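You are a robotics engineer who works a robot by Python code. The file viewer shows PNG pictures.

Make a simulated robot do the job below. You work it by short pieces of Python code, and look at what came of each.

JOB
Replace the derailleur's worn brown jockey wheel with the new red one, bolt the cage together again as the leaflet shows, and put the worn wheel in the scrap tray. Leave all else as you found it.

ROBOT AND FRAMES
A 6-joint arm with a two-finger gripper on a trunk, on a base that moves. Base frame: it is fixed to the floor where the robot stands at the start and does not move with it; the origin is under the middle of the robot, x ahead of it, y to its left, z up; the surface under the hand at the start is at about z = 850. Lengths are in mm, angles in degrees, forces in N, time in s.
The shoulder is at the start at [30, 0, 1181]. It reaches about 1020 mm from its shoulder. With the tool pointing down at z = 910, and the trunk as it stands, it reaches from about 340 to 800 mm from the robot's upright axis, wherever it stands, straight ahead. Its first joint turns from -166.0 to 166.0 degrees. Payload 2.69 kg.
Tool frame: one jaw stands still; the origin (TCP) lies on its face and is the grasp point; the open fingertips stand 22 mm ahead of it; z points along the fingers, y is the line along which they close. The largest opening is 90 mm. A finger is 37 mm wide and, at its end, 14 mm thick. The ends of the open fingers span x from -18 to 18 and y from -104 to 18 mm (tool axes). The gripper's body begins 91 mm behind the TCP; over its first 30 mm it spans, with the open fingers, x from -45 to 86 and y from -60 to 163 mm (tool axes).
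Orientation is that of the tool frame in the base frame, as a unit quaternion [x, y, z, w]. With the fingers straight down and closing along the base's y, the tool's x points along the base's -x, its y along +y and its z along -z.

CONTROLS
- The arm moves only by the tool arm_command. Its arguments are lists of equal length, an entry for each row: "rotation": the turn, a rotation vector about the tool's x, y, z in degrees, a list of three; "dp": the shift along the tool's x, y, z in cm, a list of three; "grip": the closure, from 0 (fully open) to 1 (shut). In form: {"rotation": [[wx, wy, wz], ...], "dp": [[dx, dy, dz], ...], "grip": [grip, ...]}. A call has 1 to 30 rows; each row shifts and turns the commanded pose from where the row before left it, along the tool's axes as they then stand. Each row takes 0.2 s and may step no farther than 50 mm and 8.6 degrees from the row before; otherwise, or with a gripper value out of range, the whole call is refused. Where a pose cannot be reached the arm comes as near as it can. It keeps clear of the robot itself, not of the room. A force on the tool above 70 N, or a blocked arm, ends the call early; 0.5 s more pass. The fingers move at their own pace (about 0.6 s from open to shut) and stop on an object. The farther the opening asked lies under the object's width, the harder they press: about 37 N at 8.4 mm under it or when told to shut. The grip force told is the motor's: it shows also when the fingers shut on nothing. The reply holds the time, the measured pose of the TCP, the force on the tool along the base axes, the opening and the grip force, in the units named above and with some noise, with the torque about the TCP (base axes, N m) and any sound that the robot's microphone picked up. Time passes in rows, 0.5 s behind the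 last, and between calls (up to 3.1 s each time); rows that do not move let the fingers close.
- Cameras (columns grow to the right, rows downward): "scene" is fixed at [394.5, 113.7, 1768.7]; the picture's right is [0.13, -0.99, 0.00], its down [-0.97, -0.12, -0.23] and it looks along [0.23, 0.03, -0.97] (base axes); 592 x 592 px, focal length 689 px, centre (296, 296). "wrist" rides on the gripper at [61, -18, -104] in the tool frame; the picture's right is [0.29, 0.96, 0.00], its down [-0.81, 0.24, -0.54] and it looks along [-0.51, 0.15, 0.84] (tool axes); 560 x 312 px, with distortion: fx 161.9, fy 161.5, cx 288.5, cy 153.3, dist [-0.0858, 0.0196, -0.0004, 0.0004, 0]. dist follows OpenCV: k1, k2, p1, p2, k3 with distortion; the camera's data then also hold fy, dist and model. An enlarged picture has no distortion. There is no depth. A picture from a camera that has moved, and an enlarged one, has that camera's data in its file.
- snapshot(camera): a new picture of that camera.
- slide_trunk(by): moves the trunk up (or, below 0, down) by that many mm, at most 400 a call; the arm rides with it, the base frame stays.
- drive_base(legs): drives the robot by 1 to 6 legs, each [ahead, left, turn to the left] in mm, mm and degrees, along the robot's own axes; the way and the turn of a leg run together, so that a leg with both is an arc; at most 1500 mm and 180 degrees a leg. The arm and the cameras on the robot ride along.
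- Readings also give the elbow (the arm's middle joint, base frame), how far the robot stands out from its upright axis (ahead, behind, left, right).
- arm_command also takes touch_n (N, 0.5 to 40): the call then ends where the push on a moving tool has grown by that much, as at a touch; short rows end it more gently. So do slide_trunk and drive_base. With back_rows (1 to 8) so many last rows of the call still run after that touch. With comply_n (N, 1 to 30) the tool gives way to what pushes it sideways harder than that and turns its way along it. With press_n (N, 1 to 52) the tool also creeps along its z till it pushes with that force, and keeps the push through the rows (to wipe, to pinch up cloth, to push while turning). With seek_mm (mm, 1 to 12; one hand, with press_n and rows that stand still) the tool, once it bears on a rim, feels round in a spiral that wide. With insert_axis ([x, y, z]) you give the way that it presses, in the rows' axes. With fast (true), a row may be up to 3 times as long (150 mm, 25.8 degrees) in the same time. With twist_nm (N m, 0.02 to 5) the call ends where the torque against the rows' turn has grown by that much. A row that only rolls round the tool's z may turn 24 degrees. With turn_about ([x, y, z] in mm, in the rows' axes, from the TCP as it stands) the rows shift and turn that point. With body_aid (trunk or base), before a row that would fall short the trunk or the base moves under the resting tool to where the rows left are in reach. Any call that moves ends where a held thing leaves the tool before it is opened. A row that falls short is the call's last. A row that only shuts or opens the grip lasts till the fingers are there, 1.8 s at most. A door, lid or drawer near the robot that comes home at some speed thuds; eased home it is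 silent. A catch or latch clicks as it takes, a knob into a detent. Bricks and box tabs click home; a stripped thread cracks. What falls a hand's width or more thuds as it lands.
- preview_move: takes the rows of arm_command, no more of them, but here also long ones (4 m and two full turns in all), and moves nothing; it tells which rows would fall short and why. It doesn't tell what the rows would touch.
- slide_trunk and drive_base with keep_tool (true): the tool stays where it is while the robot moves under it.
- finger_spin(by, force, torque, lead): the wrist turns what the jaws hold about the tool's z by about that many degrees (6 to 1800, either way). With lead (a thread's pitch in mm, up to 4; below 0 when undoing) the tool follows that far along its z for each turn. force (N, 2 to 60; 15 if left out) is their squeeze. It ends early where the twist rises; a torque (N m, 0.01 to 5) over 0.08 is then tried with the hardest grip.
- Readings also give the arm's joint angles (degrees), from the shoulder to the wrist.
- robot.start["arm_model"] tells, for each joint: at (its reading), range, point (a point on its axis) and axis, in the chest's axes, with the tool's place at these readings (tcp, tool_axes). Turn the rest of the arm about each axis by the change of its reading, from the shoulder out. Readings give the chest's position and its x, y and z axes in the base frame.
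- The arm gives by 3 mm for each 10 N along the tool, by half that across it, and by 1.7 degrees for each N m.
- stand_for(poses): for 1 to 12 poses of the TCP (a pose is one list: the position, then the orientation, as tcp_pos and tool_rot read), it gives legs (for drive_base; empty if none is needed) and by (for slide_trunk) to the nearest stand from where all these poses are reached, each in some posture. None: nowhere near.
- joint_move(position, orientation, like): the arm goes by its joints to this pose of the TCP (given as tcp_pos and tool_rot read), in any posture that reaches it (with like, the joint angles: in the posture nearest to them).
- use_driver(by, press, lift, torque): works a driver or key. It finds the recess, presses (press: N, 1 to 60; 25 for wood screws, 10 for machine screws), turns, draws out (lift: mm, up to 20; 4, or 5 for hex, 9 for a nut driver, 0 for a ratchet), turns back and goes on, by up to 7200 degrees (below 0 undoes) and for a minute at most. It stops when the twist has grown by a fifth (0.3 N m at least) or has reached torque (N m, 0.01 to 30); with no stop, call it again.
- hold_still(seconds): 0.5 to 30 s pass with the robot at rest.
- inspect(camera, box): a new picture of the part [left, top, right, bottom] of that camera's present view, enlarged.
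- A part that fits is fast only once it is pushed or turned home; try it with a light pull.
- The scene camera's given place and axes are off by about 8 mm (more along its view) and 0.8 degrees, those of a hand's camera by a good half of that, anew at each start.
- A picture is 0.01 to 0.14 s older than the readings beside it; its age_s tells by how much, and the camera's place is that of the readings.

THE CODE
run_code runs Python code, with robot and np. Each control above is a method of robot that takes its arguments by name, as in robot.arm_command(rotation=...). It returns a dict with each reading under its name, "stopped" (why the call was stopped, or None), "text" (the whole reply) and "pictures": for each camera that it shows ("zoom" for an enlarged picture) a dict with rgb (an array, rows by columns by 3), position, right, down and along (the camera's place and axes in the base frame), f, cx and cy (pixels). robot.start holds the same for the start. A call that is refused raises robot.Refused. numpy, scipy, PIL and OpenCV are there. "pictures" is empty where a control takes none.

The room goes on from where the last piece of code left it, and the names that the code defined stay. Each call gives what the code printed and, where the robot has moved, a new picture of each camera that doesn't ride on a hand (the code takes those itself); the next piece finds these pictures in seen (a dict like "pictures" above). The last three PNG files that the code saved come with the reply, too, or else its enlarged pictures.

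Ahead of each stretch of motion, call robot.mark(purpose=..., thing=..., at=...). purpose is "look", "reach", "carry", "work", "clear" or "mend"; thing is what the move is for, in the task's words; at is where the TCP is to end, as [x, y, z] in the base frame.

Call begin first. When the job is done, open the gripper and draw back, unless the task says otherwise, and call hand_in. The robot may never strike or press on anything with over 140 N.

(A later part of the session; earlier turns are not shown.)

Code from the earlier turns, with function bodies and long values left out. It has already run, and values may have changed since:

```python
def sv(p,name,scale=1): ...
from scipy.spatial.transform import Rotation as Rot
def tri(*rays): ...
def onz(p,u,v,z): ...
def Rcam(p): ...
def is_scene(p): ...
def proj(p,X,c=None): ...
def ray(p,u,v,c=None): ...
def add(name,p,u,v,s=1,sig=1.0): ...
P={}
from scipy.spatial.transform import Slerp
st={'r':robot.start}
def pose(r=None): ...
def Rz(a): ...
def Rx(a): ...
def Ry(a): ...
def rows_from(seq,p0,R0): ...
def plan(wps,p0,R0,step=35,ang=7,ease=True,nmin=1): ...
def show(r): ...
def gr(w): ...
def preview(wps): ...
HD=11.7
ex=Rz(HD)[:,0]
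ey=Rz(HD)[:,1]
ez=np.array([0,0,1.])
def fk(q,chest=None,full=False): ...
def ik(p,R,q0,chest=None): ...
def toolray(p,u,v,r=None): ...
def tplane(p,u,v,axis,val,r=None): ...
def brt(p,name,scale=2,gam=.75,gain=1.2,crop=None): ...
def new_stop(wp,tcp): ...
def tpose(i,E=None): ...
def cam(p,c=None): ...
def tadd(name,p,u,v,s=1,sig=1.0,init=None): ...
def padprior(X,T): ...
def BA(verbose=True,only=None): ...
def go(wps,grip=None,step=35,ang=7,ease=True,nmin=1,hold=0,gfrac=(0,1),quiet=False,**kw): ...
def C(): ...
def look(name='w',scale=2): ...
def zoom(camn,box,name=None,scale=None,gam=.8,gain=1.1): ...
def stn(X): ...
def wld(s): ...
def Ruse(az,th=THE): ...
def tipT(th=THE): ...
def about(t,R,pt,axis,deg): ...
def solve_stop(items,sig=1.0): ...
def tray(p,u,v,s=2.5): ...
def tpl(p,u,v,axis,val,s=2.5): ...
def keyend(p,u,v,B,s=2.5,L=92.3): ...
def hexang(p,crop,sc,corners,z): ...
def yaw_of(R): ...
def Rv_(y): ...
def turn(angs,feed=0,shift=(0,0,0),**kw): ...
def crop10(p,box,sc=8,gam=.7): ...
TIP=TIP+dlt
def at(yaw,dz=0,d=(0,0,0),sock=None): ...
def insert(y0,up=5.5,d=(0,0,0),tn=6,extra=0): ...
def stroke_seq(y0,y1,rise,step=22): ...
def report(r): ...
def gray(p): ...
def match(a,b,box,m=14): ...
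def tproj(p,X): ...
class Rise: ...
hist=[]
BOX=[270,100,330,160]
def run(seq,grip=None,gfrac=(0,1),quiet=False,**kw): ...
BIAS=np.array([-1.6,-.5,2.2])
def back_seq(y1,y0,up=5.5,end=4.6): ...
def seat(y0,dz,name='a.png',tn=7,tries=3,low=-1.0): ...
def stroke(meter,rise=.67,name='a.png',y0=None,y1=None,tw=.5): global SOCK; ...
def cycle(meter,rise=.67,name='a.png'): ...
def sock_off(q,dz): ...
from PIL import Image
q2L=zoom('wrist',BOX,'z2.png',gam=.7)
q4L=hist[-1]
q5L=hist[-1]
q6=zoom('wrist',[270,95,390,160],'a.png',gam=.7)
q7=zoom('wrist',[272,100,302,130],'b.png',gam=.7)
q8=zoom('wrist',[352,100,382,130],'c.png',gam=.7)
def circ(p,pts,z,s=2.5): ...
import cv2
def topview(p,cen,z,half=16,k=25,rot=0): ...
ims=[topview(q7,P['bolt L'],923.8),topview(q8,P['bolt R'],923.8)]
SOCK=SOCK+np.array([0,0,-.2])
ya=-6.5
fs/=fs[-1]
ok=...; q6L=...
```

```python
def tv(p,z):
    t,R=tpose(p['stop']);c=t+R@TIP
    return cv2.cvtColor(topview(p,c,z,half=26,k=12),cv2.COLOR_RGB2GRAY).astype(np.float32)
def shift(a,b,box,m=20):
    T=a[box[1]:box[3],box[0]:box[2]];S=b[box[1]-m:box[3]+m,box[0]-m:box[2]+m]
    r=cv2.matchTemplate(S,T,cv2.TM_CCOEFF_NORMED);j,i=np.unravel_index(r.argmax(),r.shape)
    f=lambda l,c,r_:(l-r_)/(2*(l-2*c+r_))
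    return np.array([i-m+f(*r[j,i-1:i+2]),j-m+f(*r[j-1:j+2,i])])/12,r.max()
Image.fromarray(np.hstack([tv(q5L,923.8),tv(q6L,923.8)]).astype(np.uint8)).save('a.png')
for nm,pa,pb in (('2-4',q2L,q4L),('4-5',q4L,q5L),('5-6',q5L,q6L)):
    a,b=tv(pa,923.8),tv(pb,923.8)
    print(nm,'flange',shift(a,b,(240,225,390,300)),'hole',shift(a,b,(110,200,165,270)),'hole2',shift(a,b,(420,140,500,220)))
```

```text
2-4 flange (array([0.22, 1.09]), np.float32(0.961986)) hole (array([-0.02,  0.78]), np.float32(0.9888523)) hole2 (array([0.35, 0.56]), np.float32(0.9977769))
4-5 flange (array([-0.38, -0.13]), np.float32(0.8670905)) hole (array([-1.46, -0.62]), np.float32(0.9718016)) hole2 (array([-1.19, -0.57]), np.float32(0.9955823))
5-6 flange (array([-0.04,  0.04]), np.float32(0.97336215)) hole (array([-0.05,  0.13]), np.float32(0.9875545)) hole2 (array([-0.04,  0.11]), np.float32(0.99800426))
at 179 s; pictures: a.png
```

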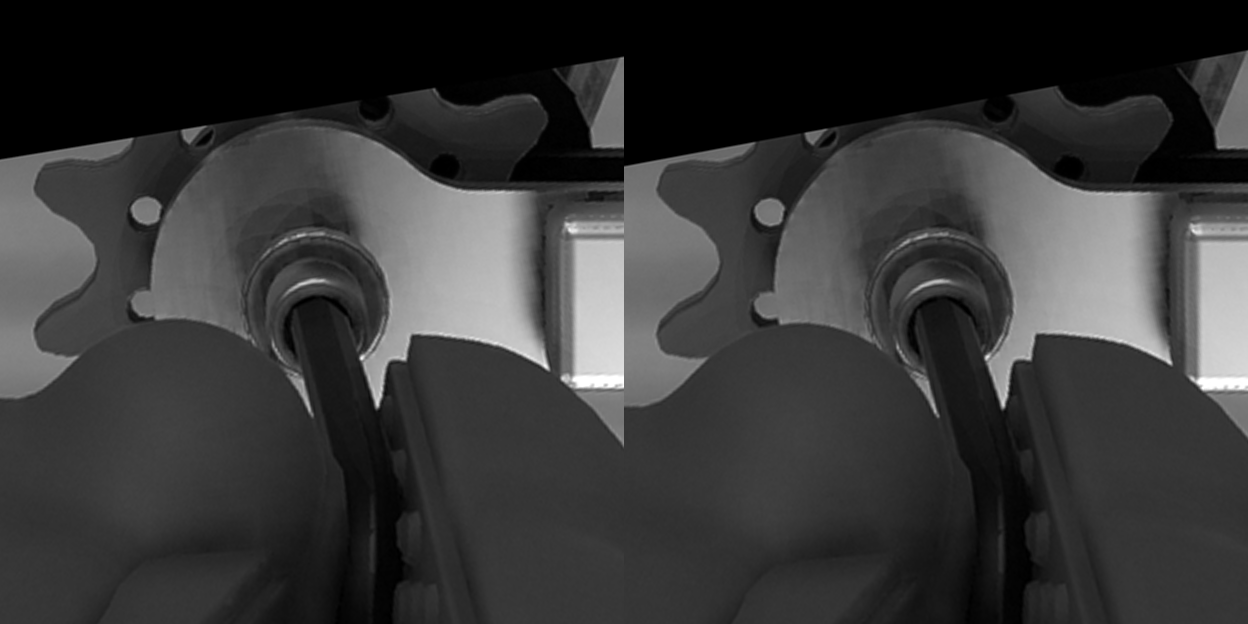

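```python
for k in ['bolt R','bolt L','pivot top','rivet R','hole R','hole L','new wheel','far bar top corner R front','near bar top corner L front','strip near far bar L','plate rib corner','brown tooth','br top nearL','key long tip','key short tip']:
    print(k,P[k],stn(P[k]))
qk=zoom('wrist',[225,120,335,230],'a.png')
```

```text
bolt R [587.84  86.21 925.6 ] [ 43.44 125.06 925.6 ]
bolt L [572.77 158.39 925.61] [ 43.32 198.8  925.61]
pivot top [651.61 133.08 904.59] [115.39 158.02 904.59]
rivet R [659.18  97.01 858.2 ] [115.49 121.16 858.2 ]
hole R [655.31 255.34 866.76] [143.81 276.99 866.76]
hole L [649.19 284.73 866.74] [143.77 307.01 866.74]
new wheel [556.34 262.82 882.45] [ 48.41 304.38 882.45]
far bar top corner R front [662.25 -41.04 862.26] [ 90.5  -14.64 862.26]
near bar top corner L front [575.56   6.09 862.33] [ 15.18  49.09 862.33]
strip near far bar L [653.31  -4.23 853.61] [ 89.22  23.22 853.61]
plate rib corner [589.98 107.31 924.53] [ 49.82 145.28 924.53]
brown tooth [593.11  61.66 912.71] [ 43.62  99.95 912.71]
br top nearL [ 643.98 -170.53  913.02] [  46.36 -137.73  913.02]
key long tip [571.52 -43.33 865.44] [  1.2    1.51 865.44]
key short tip [655.16   8.53 865.46] [ 93.61  35.33 865.46]
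at 179 s; pictures: a.png
```

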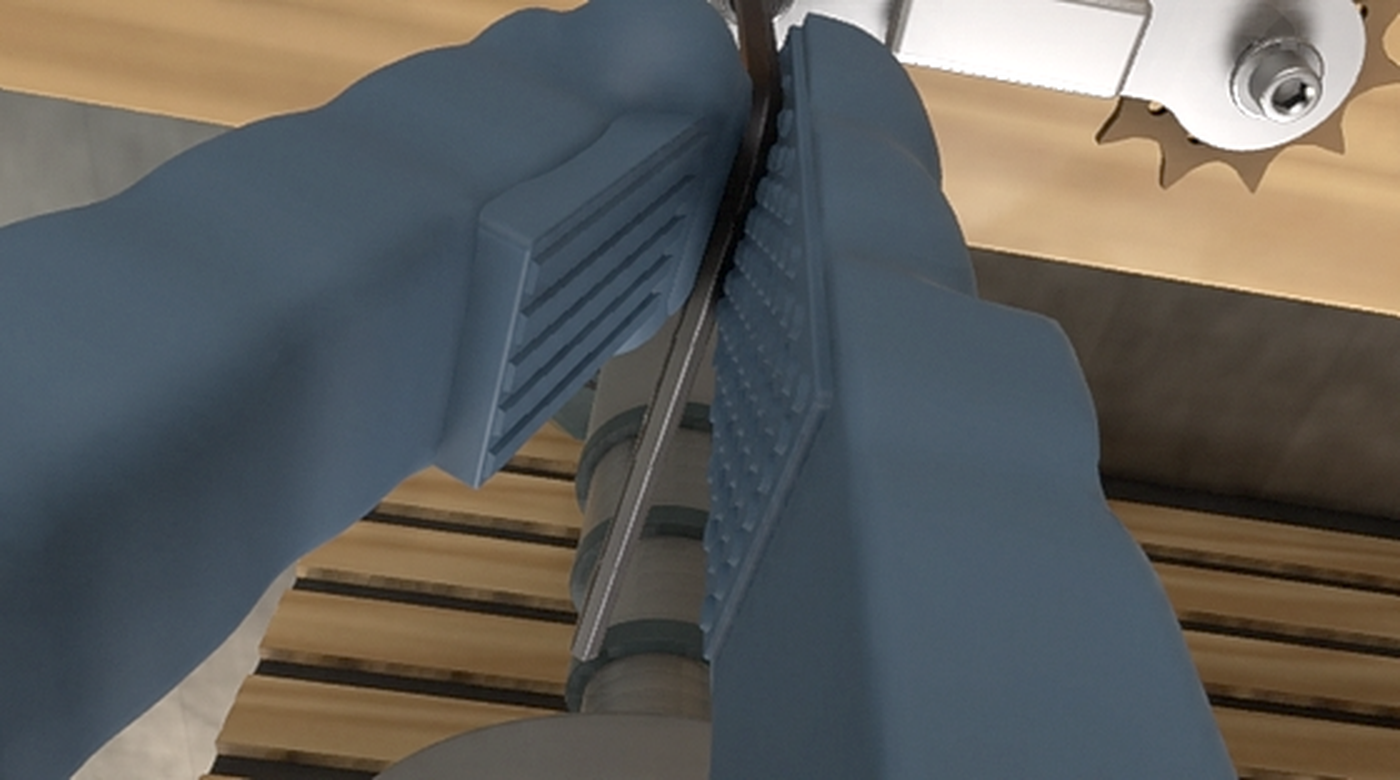

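```python
SL_free=SOCK.copy()
HR=P['hole R']-BIAS;yP=HD
robot.mark(purpose='carry',thing='hex key to the holder hole',at=at(yP,6,sock=HR)[0].tolist())
seq=[at(179.5,.3),at(176,2.8),at(174,7)]
wps=[at(165,22),at(130,28,sock=SOCK+[16,20,0]),at(75,70,sock=HR+[-30,-36,0]),at(25,36,sock=HR+[-4,-5,0]),at(yP,14,sock=HR),at(yP,6,sock=HR)]
seq+=plan(wps,*seq[-1],step=22,ang=18)
r=run(seq,fast=True)
qh=zoom('wrist',BOX,'a.png',gam=.6)
print(tproj(qh,TIP)*2.5, proj(qh,P['hole R'])*2.5)
```

```text
t 182.6 pos [663.7, 260.7, 908.7] rot [-0.11, 0.994, 0.007, -0.003] F [-0.9, -1.2, -1.1] M [-0.01, 0.0, 0.01] w 3.8 gf 34.7 q [-22.1, 58.7, 0.0, 70.9, 0.9, 50.3, 9.1] stop None
  > joints allow a turn about the tool's z of: [160.0, -180.0]
  meas-cmd [-3.97 -0.28  3.54] [0.76 0.42 0.93]
[525.42 254.85] [526.08 238.1 ]
at 183 s; pictures: scene, a.png
```

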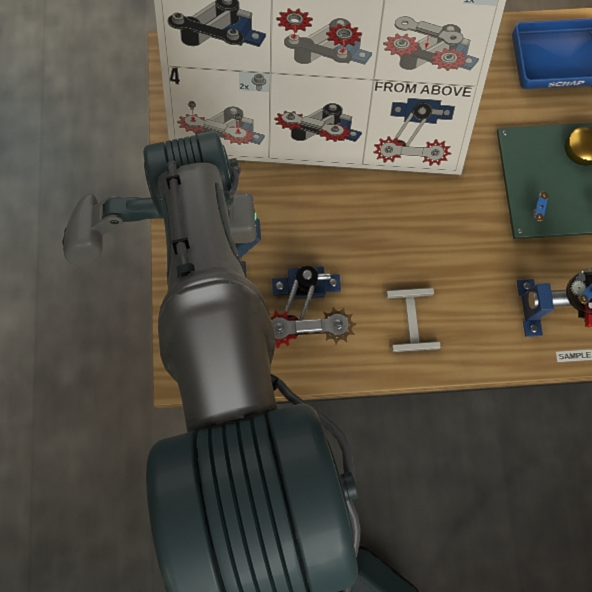

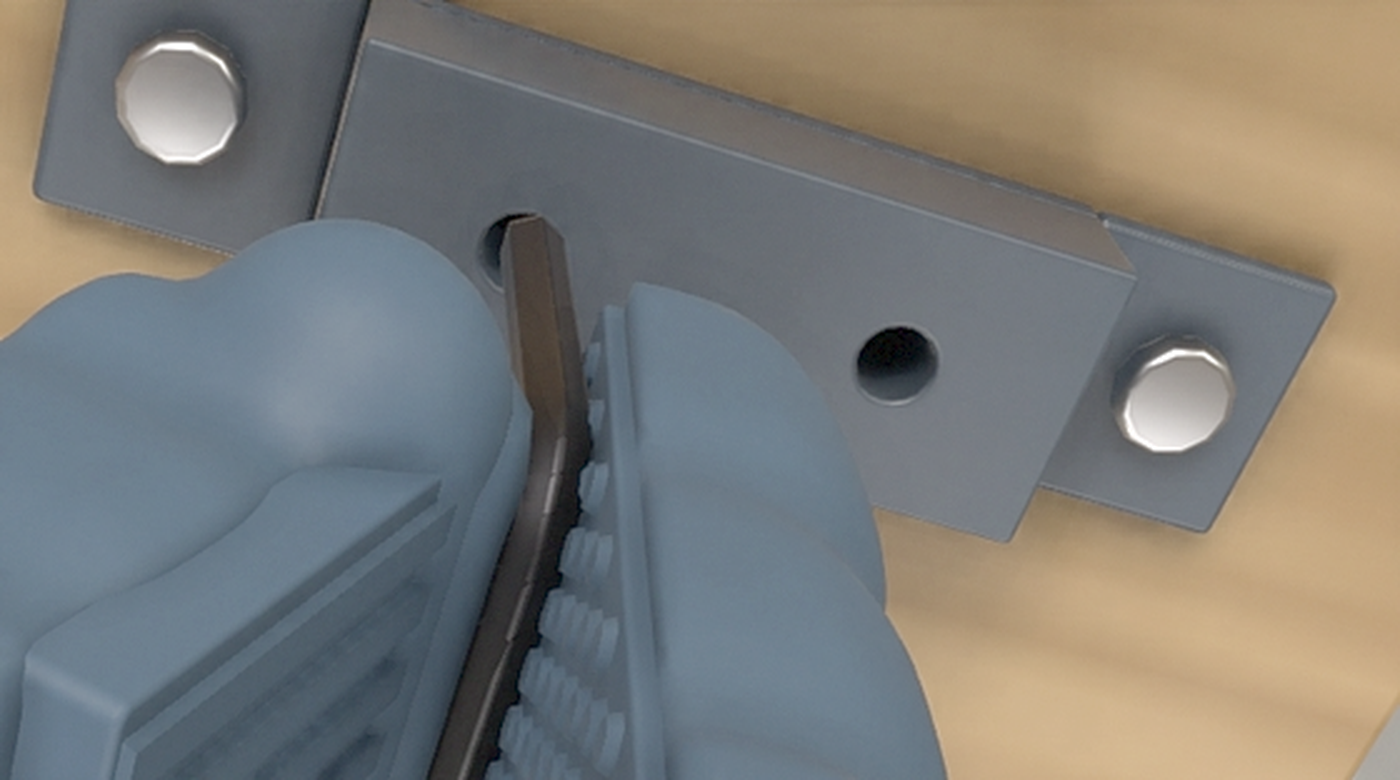

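```python
solve_stop([('hole R',qh,517,252,2.5),('hole L',qh,897,365,2.5),('holder rivet R',qh,177,103,2.5),('holder rivet L',qh,1175,401,2.5)])
t,R=tpose(qh['stop']);tipw=t+R@(TIP+[.3,-.3,0]);print('tip',tipw,'hole-tip',P['hole R']-tipw,R.T@(P['hole R']-tipw), 'tool-cmd',t-C()[0])
```

```text
stop 72 e [-0.88  0.12 -1.18 -0.01  0.01  0.01] res [ 0.8  0.4 -1.2 -0.8  0.3  0.1  0.2 -0.1]
tip [652.5  254.06 874.2 ] hole-tip [ 2.81  1.28 -7.44] [-3.05  0.57  7.43] tool-cmd [-4.06 -1.57  3.62]
at 183 s; pictures: none, as the robot has not moved
```

```python
HR2=HR+[2.3,1.1,-1.0]
r=run([at(yP,4.5,sock=HR2),at(yP,2.5,sock=HR2),at(yP,1.2,sock=HR2)],touch_n=5)
qh=zoom('wrist',BOX,'a.png',gam=.6)
print(tproj(qh,TIP)*2.5, proj(qh,P['hole R'])*2.5)
```

```text
t 183.5 pos [666.2, 263.4, 902.5] rot [-0.105, 0.994, 0.004, 0.0] F [0.1, 0.0, -0.3] M [-0.01, 0.01, 0.02] w 3.8 gf 34.4 q [-22.3, 59.5, 0.0, 70.2, 0.7, 49.9, 9.8] stop None
  > joints allow a turn about the tool's z of: [160.0, -180.0]
  meas-cmd [-3.77  1.32  3.14] [0.46 0.05 0.36]
[525.42 254.85] [513.39 237.48]
at 184 s; pictures: scene, a.png
```

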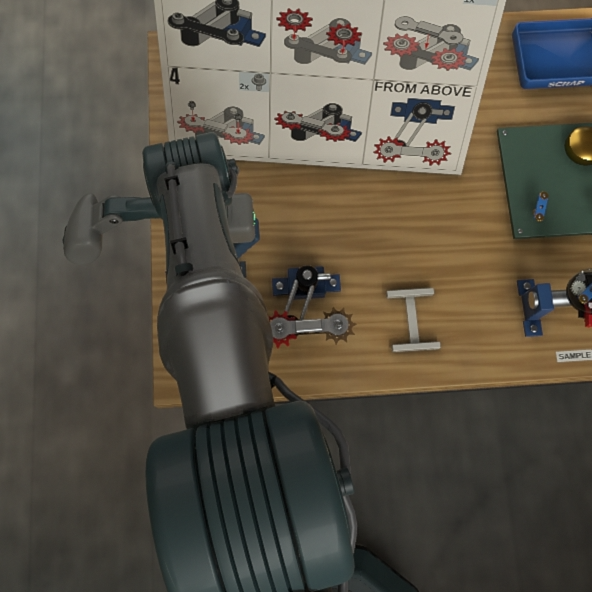

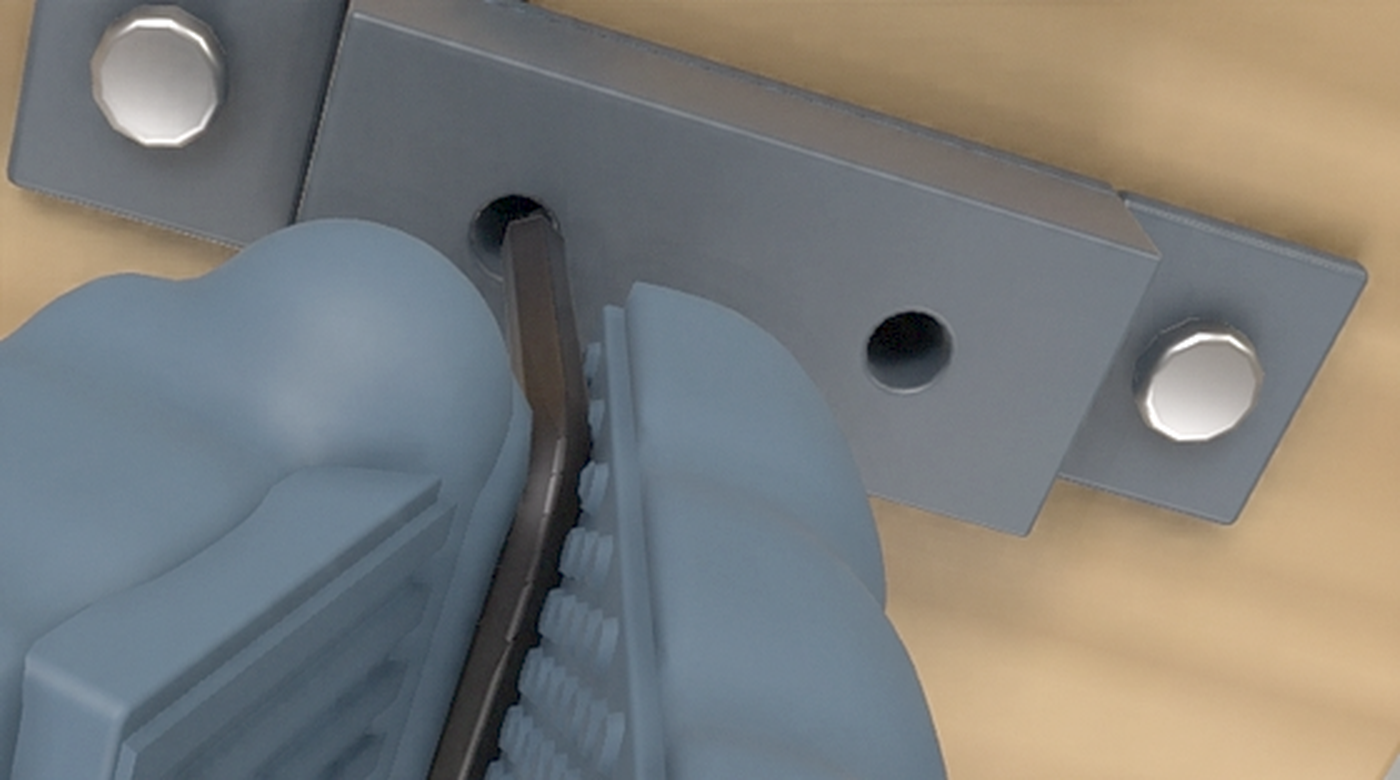

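```python
HR3=HR2-1.3*ey
piv=HR3+ez*(-5)
def kp(dz,lean):
    t,R=at(yP,dz,sock=HR3);return about(t,R,piv,ey,lean)
seq=[kp(.6,0),kp(-1.5,0),kp(-4,1),kp(-6.5,3.5),kp(-8,6.5),kp(-9,9),kp(-10,10),kp(-11,10),kp(-12,10)]
r=run(seq,touch_n=5);report(r)
qh=zoom('wrist',BOX,'a.png',gam=.6)
t,R=C();print('tip cmd',t+R@TIP-HR3, np.degrees(np.arccos(-R[2,2])))
```

```text
t 184.9 pos [666.5, 260.5, 901.3] rot [-0.105, 0.994, 0.004, -0.009] F [0.0, 0.0, 2.1] M [0.02, 0.05, -0.01] w 3.8 gf 34.3 q [-22.1, 60.1, 0.0, 69.1, 0.8, 51.4, 9.6] stop stopped in row 4: the force on the tool changed by as much as was asked; the commanded pose now lies on the row's line, as far along as the tool got
  > joints allow a turn about the tool's z of: [160.0, -180.0] | stopped in row 4: the force on the tool changed by as much as was asked; the commanded pose now lies on the row's line, as far along as the tool got
  meas-cmd [-3.6  -0.94  2.24] [0.35 1.07 0.36]
  t 184.9 yaw 12.1 F tool [ 0.04  0.02 -2.1 ] M at tip [-0.04  0.02  0.01] w 3.8 stopped in row 4: the force on the tool changed by as much as was asked; the commanded pose now lies on the row's line, as far along as the tool got
code88:8: RuntimeWarning: invalid value encountered in arccos
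  t,R=C();print('tip cmd',t+R@TIP-HR3, np.degrees(np.arccos(-R[2,2])))
tip cmd [-0.13  0.64  0.9 ] nan
at 185 s; pictures: scene, a.png
```

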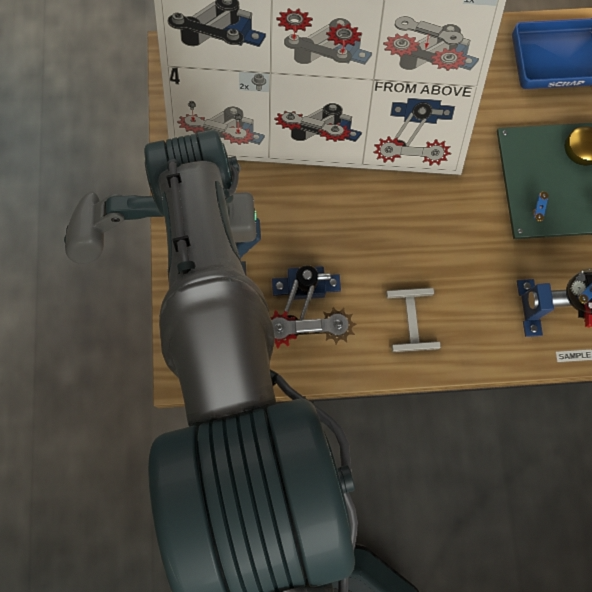

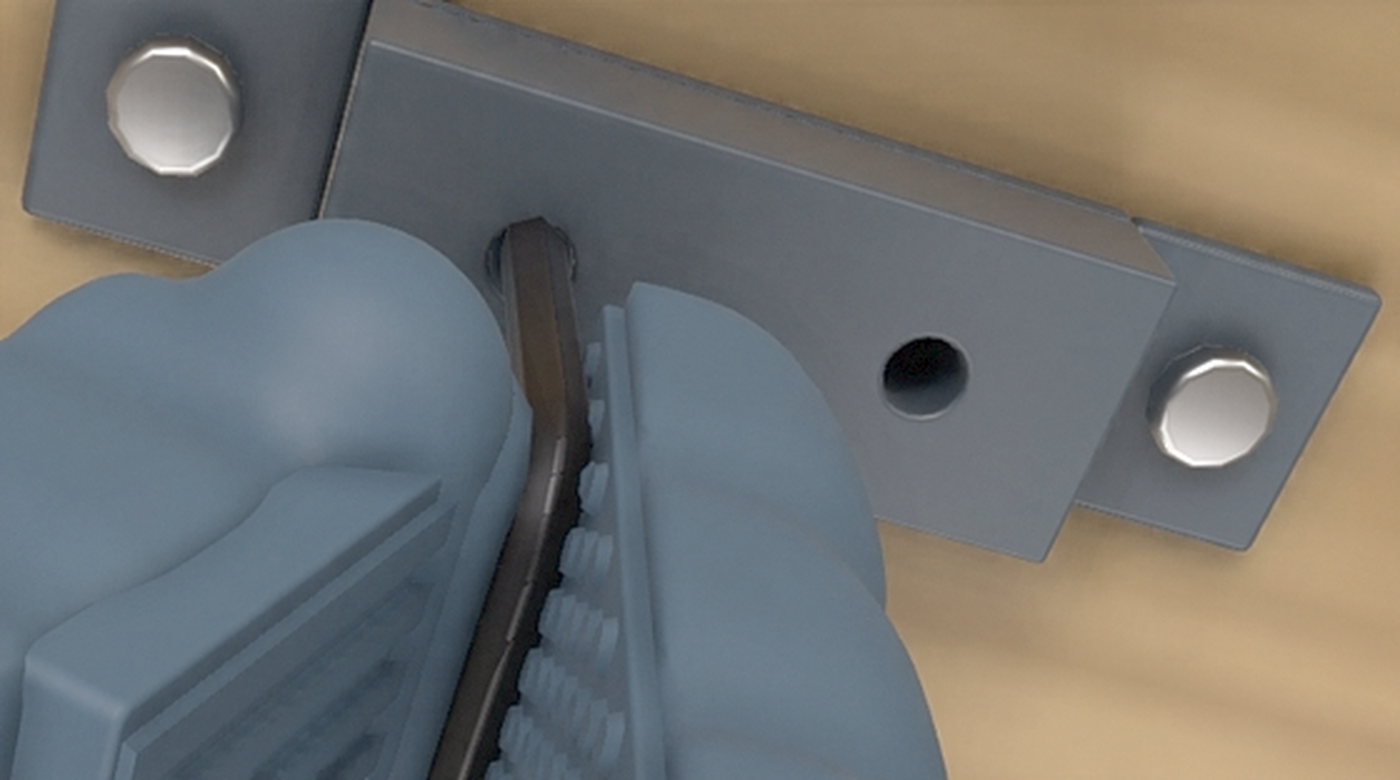

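```python
t0,R0=C();tip0=t0+R0@TIP
R1=Rot.from_rotvec(ey*np.radians(.9)).as_matrix()@Rv_(yP)
st['cmd']=(tip0-R1@TIP,R1)
HR3=tip0+1.2*ex+.2*ey+ez*.3
piv=HR3+ez*(-5)
seq=[kp(.5,.5),kp(-.5,.5),kp(-2.5,.5),kp(-5,1)]
r=run(seq,touch_n=5);report(r)
if not r['stopped']:
    r=run([kp(-7,3.5),kp(-8,6.5),kp(-9,9),kp(-10,10),kp(-11,10),kp(-12,10)],touch_n=5);report(r)
qh=zoom('wrist',BOX,'a.png',gam=.6)
t,R=C();print('tip cmd',t+R@TIP-HR3, np.degrees(np.arccos(min(1,-R[2,2]))))
```

```text
t 186.2 pos [668.2, 262.3, 896.9] rot [-0.105, 0.994, 0.004, -0.009] F [0.3, -0.7, 0.1] M [0.02, -0.01, 0.01] w 3.8 gf 34.7 q [-22.1, 60.8, 0.0, 68.7, 0.8, 51.2, 9.6] stop None
  > joints allow a turn about the tool's z of: [160.0, -180.0]
  meas-cmd [-3.63  0.3   2.75] [0.56 0.09 0.36]
  t 186.2 yaw 12.1 F tool [-0.15 -0.75 -0.11] M at tip [-0.04 -0.01 -0.  ] w 3.8 None
t 188.0 pos [672.8, 263.6, 890.6] rot [-0.107, 0.99, -0.005, -0.087] F [-0.5, -0.8, 0.5] M [-0.02, -0.04, -0.01] w 3.8 gf 34.5 q [-21.6, 68.4, 0.0, 53.9, 2.2, 67.3, 8.3] stop stopped in row 6: the force on the tool changed by as much as was asked; the commanded pose now lies on the row's line, as far along as the tool got
  > joints allow a turn about the tool's z of: [160.0, -180.0] | stopped in row 6: the force on the tool changed by as much as was asked; the commanded pose now lies on the row's line, as far along as the tool got
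  meas-cmd [-3.13  0.75  3.  ] [0.38 0.63 0.6 ]
  t 188.0 yaw 12.4 F tool [ 0.74 -0.67 -0.38] M at tip [ 0.   -0.06  0.02] w 3.8 stopped in row 6: the force on the tool changed by as much as was asked; the commanded pose now lies on the row's line, as far along as the tool got
tip cmd [-0.72 -0.15 -9.39] 9.450000000000017
at 188 s; pictures: scene, a.png
```

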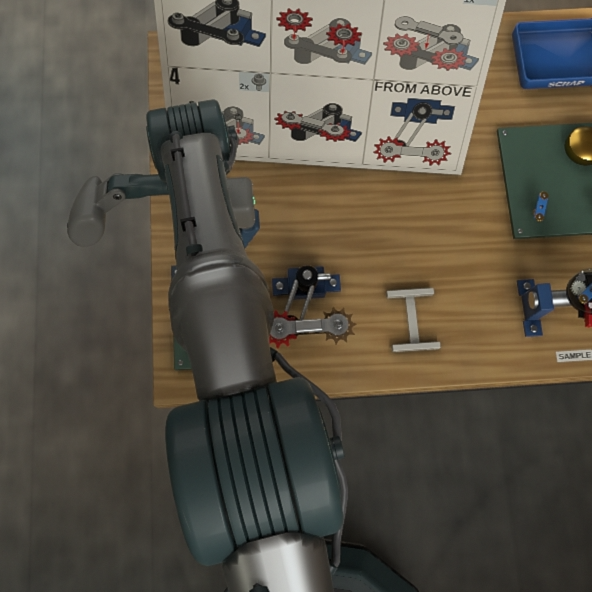

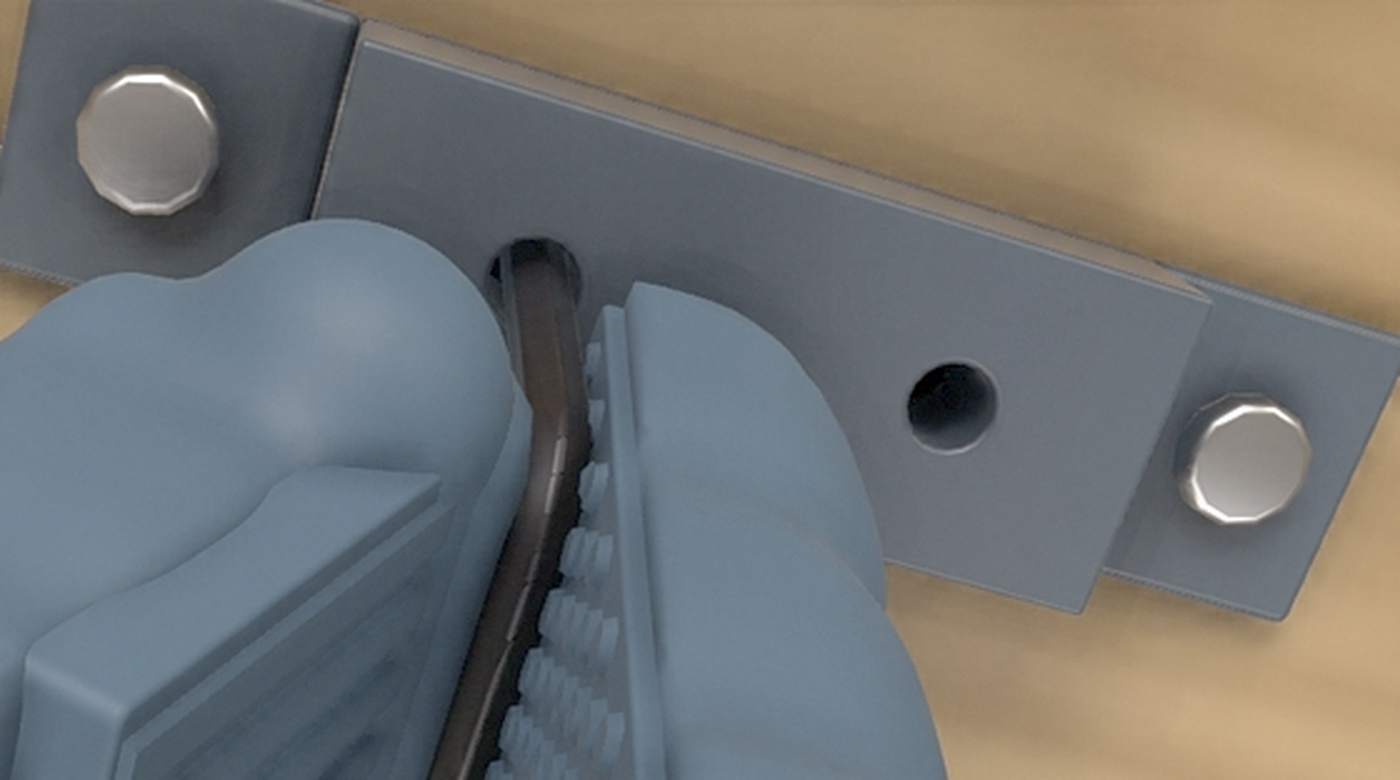

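```python
KP_cmd=C();KP_meas=pose();qKP=qh
solve_stop([('hole R',qh,535,283,2.5),('hole L',qh,952,406,2.5),('holder rivet R',qh,148,142,2.5),('holder rivet L',qh,1246,460,2.5)])
KP_true=tpose(qh['stop']);print(KP_true[0],KP_cmd[0])
f=lambda u,v,z:stn(onz(q6,u/2.5,v/2.5,z))
print('ends',stn([573.57,157.98,919.5]),stn([588.5,85.87,919.5]))
for nm,u,v,z in (('far',350,118,919.5),('far',850,87,919.5),('near',360,297,919.5),('near',830,268,919.5),('rib far base',440,126,919.5),('rib far base',770,103,919.5),('rib far top',440,158,925),('rib far top',770,140,925),('rib near top',440,301,924),('rib near top',770,281,924)):print(nm,f(u,v,z))
def Rpl(phi=30,dyaw=0):
    s,c=np.sin(np.radians(phi)),np.cos(np.radians(phi))
    return Rz(dyaw)@np.c_[ey*c+ez*s,ex,ey*s-ez*c]
PIN=np.array([-8.,0,8.])
def pl(sx,sy,z,R=None):
    R=Rpl() if R is None else R
    return (wld([sx,sy,z])-R@PIN,R)
print(pl(51,159,921.5))
preview([pl(52,159,960),pl(52,159,921.5),pl(52,159,960),pl(28,15,960),pl(28,15,866.5)]);
```

```text
stop 75 e [-0.49 -0.62  0.41  0.03  0.01 -0.02] res [-0.6  0.  -0.4 -1.   0.3 -0.2  0.8  1.2]
[671.81 261.51 889.8 ] [675.93 262.85 887.6 ]
ends [ 44.02 198.23 919.5 ] [ 44.02 124.59 919.5 ]
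far [ 52.12 182.86 919.5 ]
far [ 52.13 140.47 919.5 ]
near [ 36.01 182.29 919.5 ]
near [ 36.18 140.22 919.5 ]
rib far base [ 50.97 175.15 919.5 ]
rib far base [ 51.2  147.09 919.5 ]
rib far top [ 49.89 175.69 925.  ]
rib far top [ 49.72 148.31 925.  ]
rib near top [ 36.94 175.52 924.  ]
rib near top [ 37.03 146.75 924.  ]
(array([587.76, 123.85, 932.43]), array([[-0.18,  0.98, -0.1 ],
       [ 0.85,  0.2 ,  0.49],
       [ 0.5 ,  0.  , -0.87]]))
every row is in reach
at 188 s; pictures: scene
```

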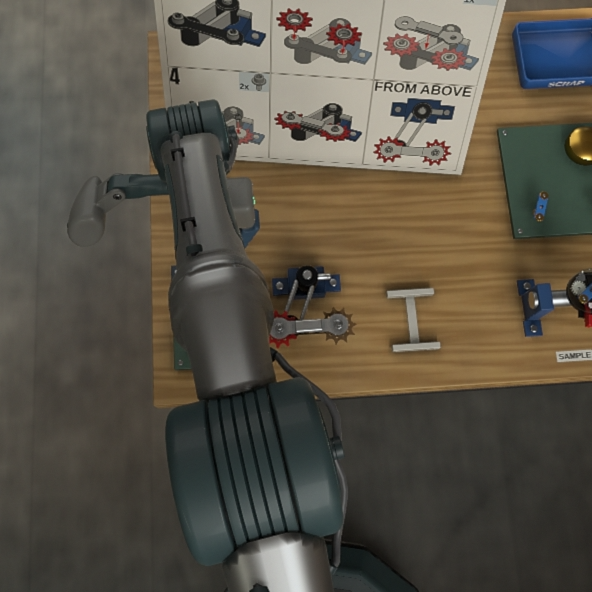

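```python
def Rpl(phi=33,roll=12,dyaw=0):
    s,c=np.sin(np.radians(phi)),np.cos(np.radians(phi))
    return Rz(dyaw)@Rot.from_rotvec(-ey*np.radians(roll)).as_matrix()@np.c_[ey*c+ez*s,ex,ey*s-ez*c]
PIN=np.array([-9.,0,8.])
def pl(sx,sy,z,R=None,b=BIAS):
    R=Rpl() if R is None else R
    return (wld([sx,sy,z])-R@PIN-b,R)
t,R=pl(50.8,160,922.8,b=0*BIAS)
for nm,X in (('corner',[-18.5,0,22]),('corner out',[-18.5,12,22]),('upper corner',[18.5,0,22]),('lip end',[-15,-16,8]),('lip front',[-15,-26,18]),('bulb',[-25,-26,3]),('body',[-45,0,-91]),('body',[-45,-60,-91])):print(nm,stn(t+R@X))
t0,R0=C()
robot.mark(purpose='clear',thing='hex key: let go, standing in the holder',at=(t0+1.5*ey+ez*30).tolist())
run([(t0,R0),(t0+ey*.8,R0),(t0+ey*1.5,R0)],grip=gr(18),quiet=True)
qr=zoom('wrist',[225,100,345,230],'a.png',gam=.7)
show(st['r'])
```

```text
corner [ 54.32 159.66 906.25]
corner out [ 66.05 159.66 908.75]
upper corner [ 50.13 190.69 925.97]
lip end [ 35.83 154.97 916.28]
lip front [ 27.79 160.41 905.99]
bulb [ 26.31 143.86 912.97]
body [ 37.61  75.89 984.84]
body [-21.07  75.89 972.36]
t 189.3 pos [670.8, 265.1, 891.2] rot [-0.107, 0.99, -0.002, -0.087] F [0.4, -0.1, 0.3] M [-0.02, 0.0, -0.03] w 17.6 gf 0.1 q [-21.6, 68.2, 0.0, 54.2, 2.7, 67.2, 8.1] stop None
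  > joints allow a turn about the tool's z of: [160.0, -180.0]
at 189 s; pictures: scene, a.png
```

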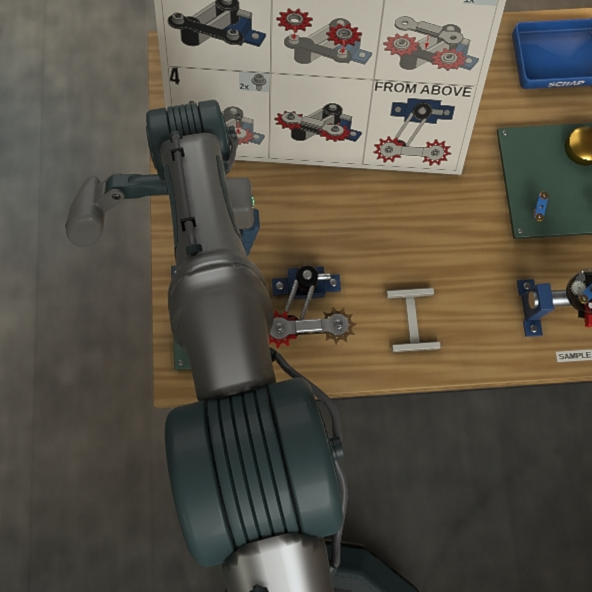

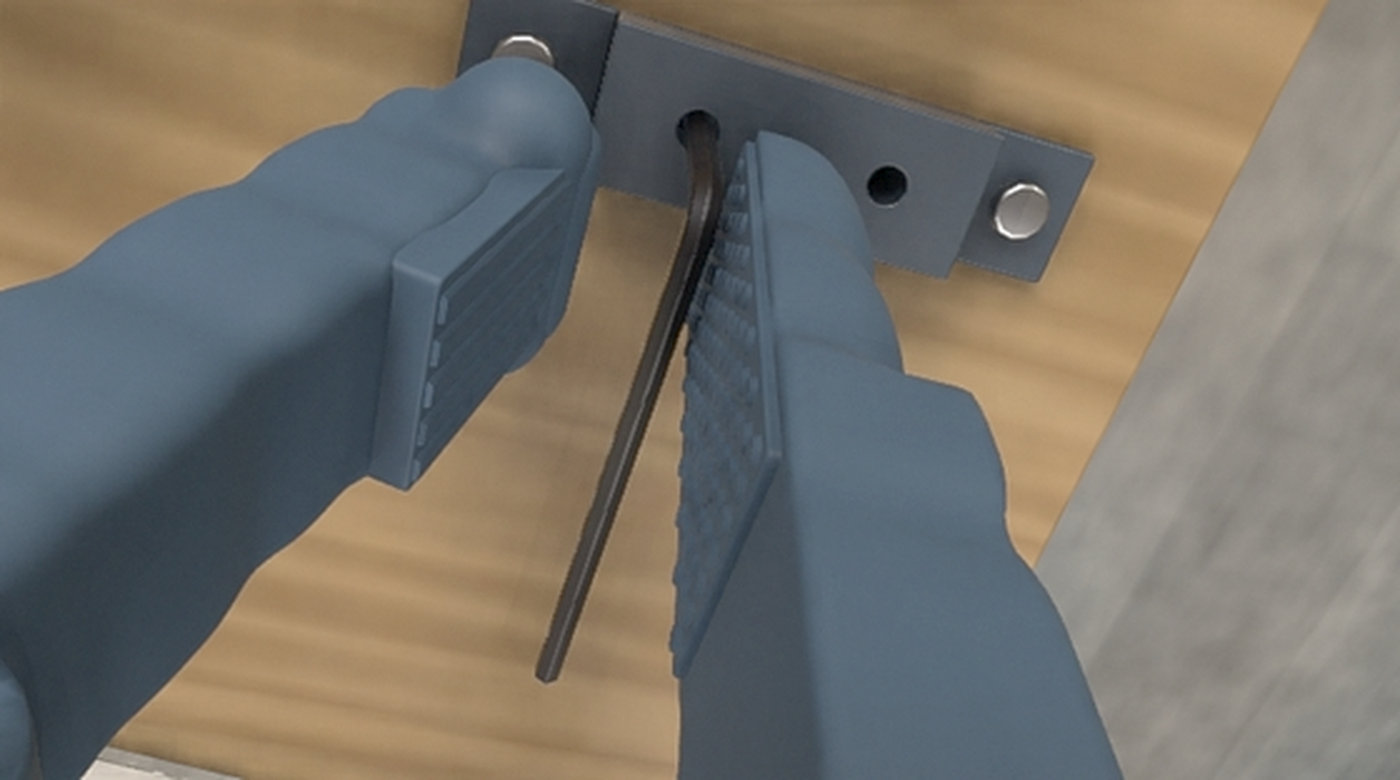

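```python
RP=Rpl(42,12)
t0,R0=C();tg=pl(52.5,162.5,922.8+26,RP)
robot.mark(purpose='reach',thing='outer cage plate',at=pl(51,162.5,922.8,RP)[0].tolist())
sl=Slerp([0,1],Rot.from_matrix([R0,RP]))
wps=[(t0-R0[:,2]*28,R0),(t0+[-8,-22,72],sl(.2).as_matrix()),(tg[0]+[18,36,28],sl(.68).as_matrix()),(tg[0]+[1,2,12],sl(.96).as_matrix()),tg]
r=go(wps,grip=gr(27),step=26,ang=8,gfrac=(.2,.7))
qa=zoom('wrist',[235,85,345,195],'a.png',gam=.7)
w=look();brt(w,'b.png',2.5)
```

```text
t 193.4 pos [585.9, 124.0, 961.0] rot [0.556, 0.743, 0.299, -0.224] F [-0.2, 0.8, -0.5] M [0.05, 0.03, 0.01] w 26.8 gf 0.1 q [4.1, 46.5, 0.0, 101.5, 58.5, 54.2, 24.1] stop None
  > joints allow a turn about the tool's z of: [140.0, -190.0]
  meas-cmd [-2.11 -2.02  2.69] [0.5  0.87 0.41]
at 193 s; pictures: scene, a.png, b.png
```

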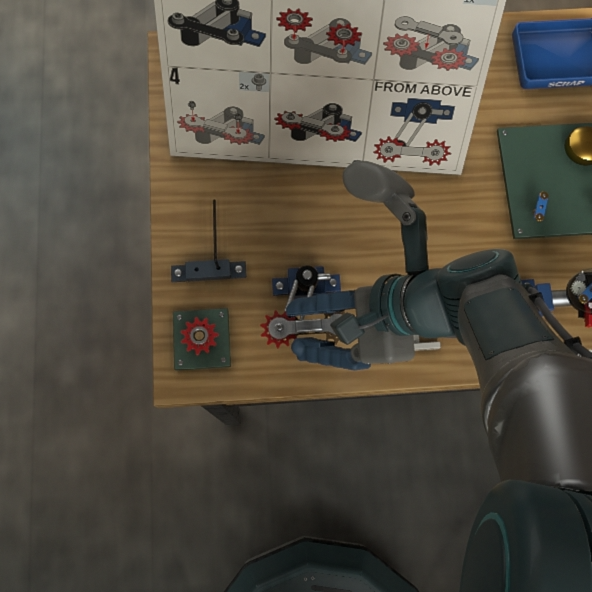

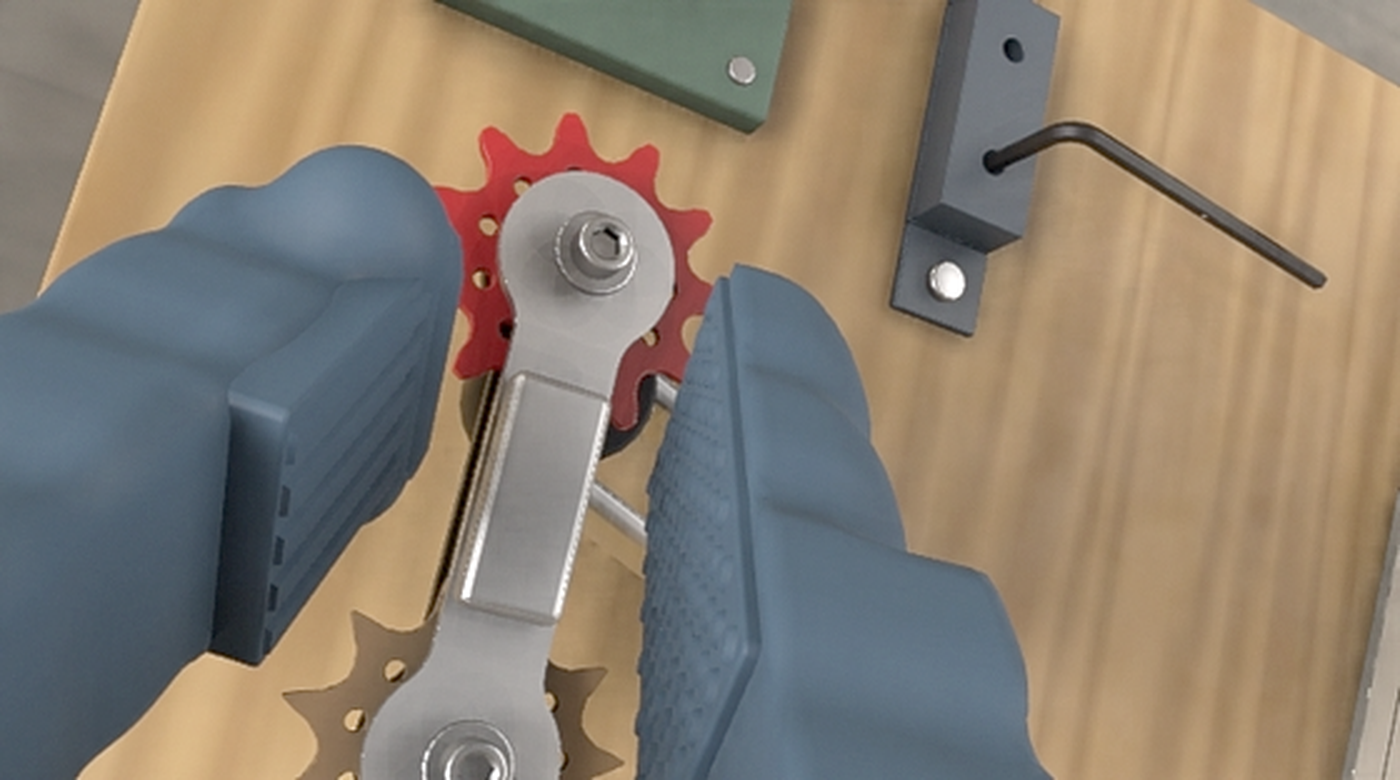

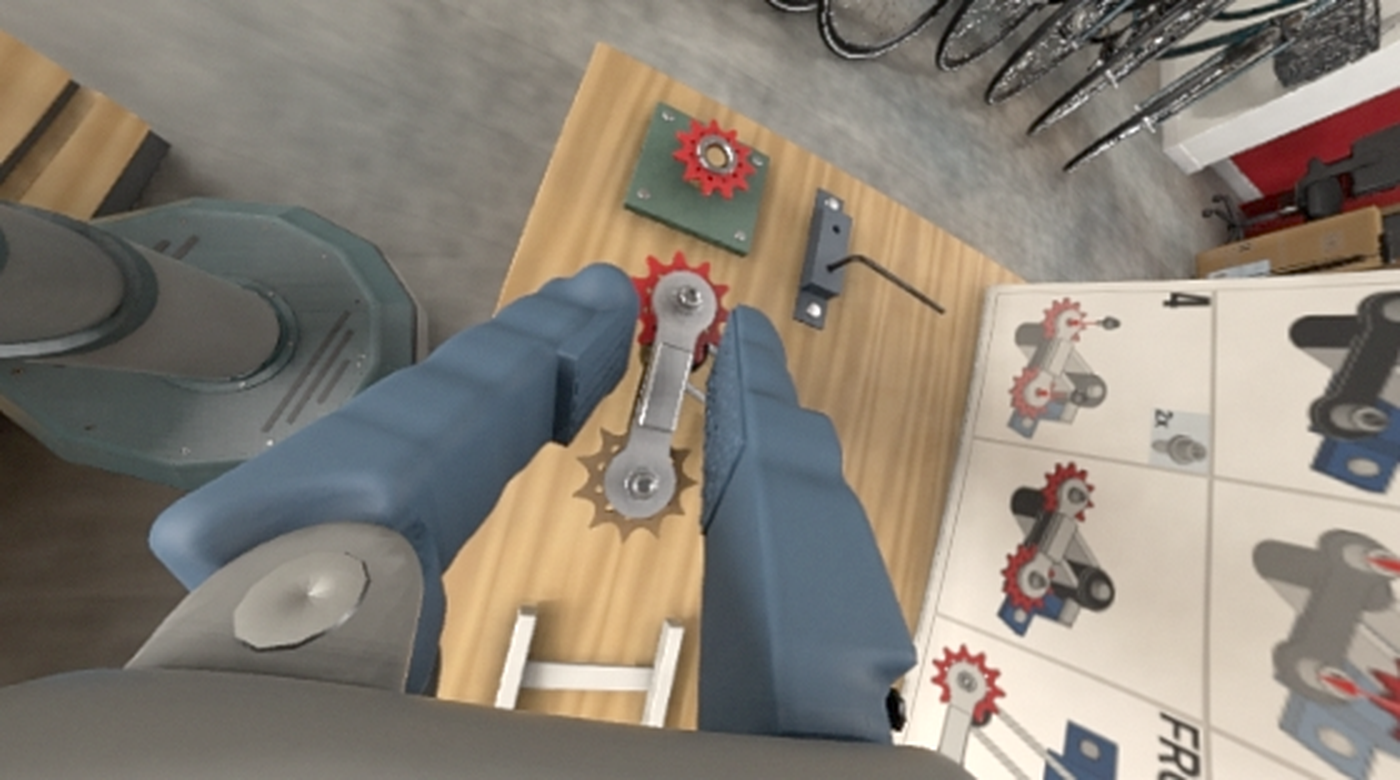

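```python
qb=zoom('wrist',[250,100,300,140],'a.png',gam=.8)
qc=zoom('wrist',[230,175,290,215],'b.png',gam=.8)
qd=zoom('wrist',[190,235,285,295],'c.png',gam=.9,gain=1.0)
for k in ['green rivet','green rivet2','green rivet3','green rivet4','hole L','holder rivet R']:print(k,proj(qa,P[k])*2.5)
```

```text
green rivet [466.6  -51.38]
green rivet2 [ 534.64 -285.74]
green rivet3 [738.83  70.09]
green rivet4 [ 789.79 -149.74]
hole L [1011.24   50.14]
holder rivet R [945.74 280.81]
at 193 s; pictures: a.png, b.png, c.png
```

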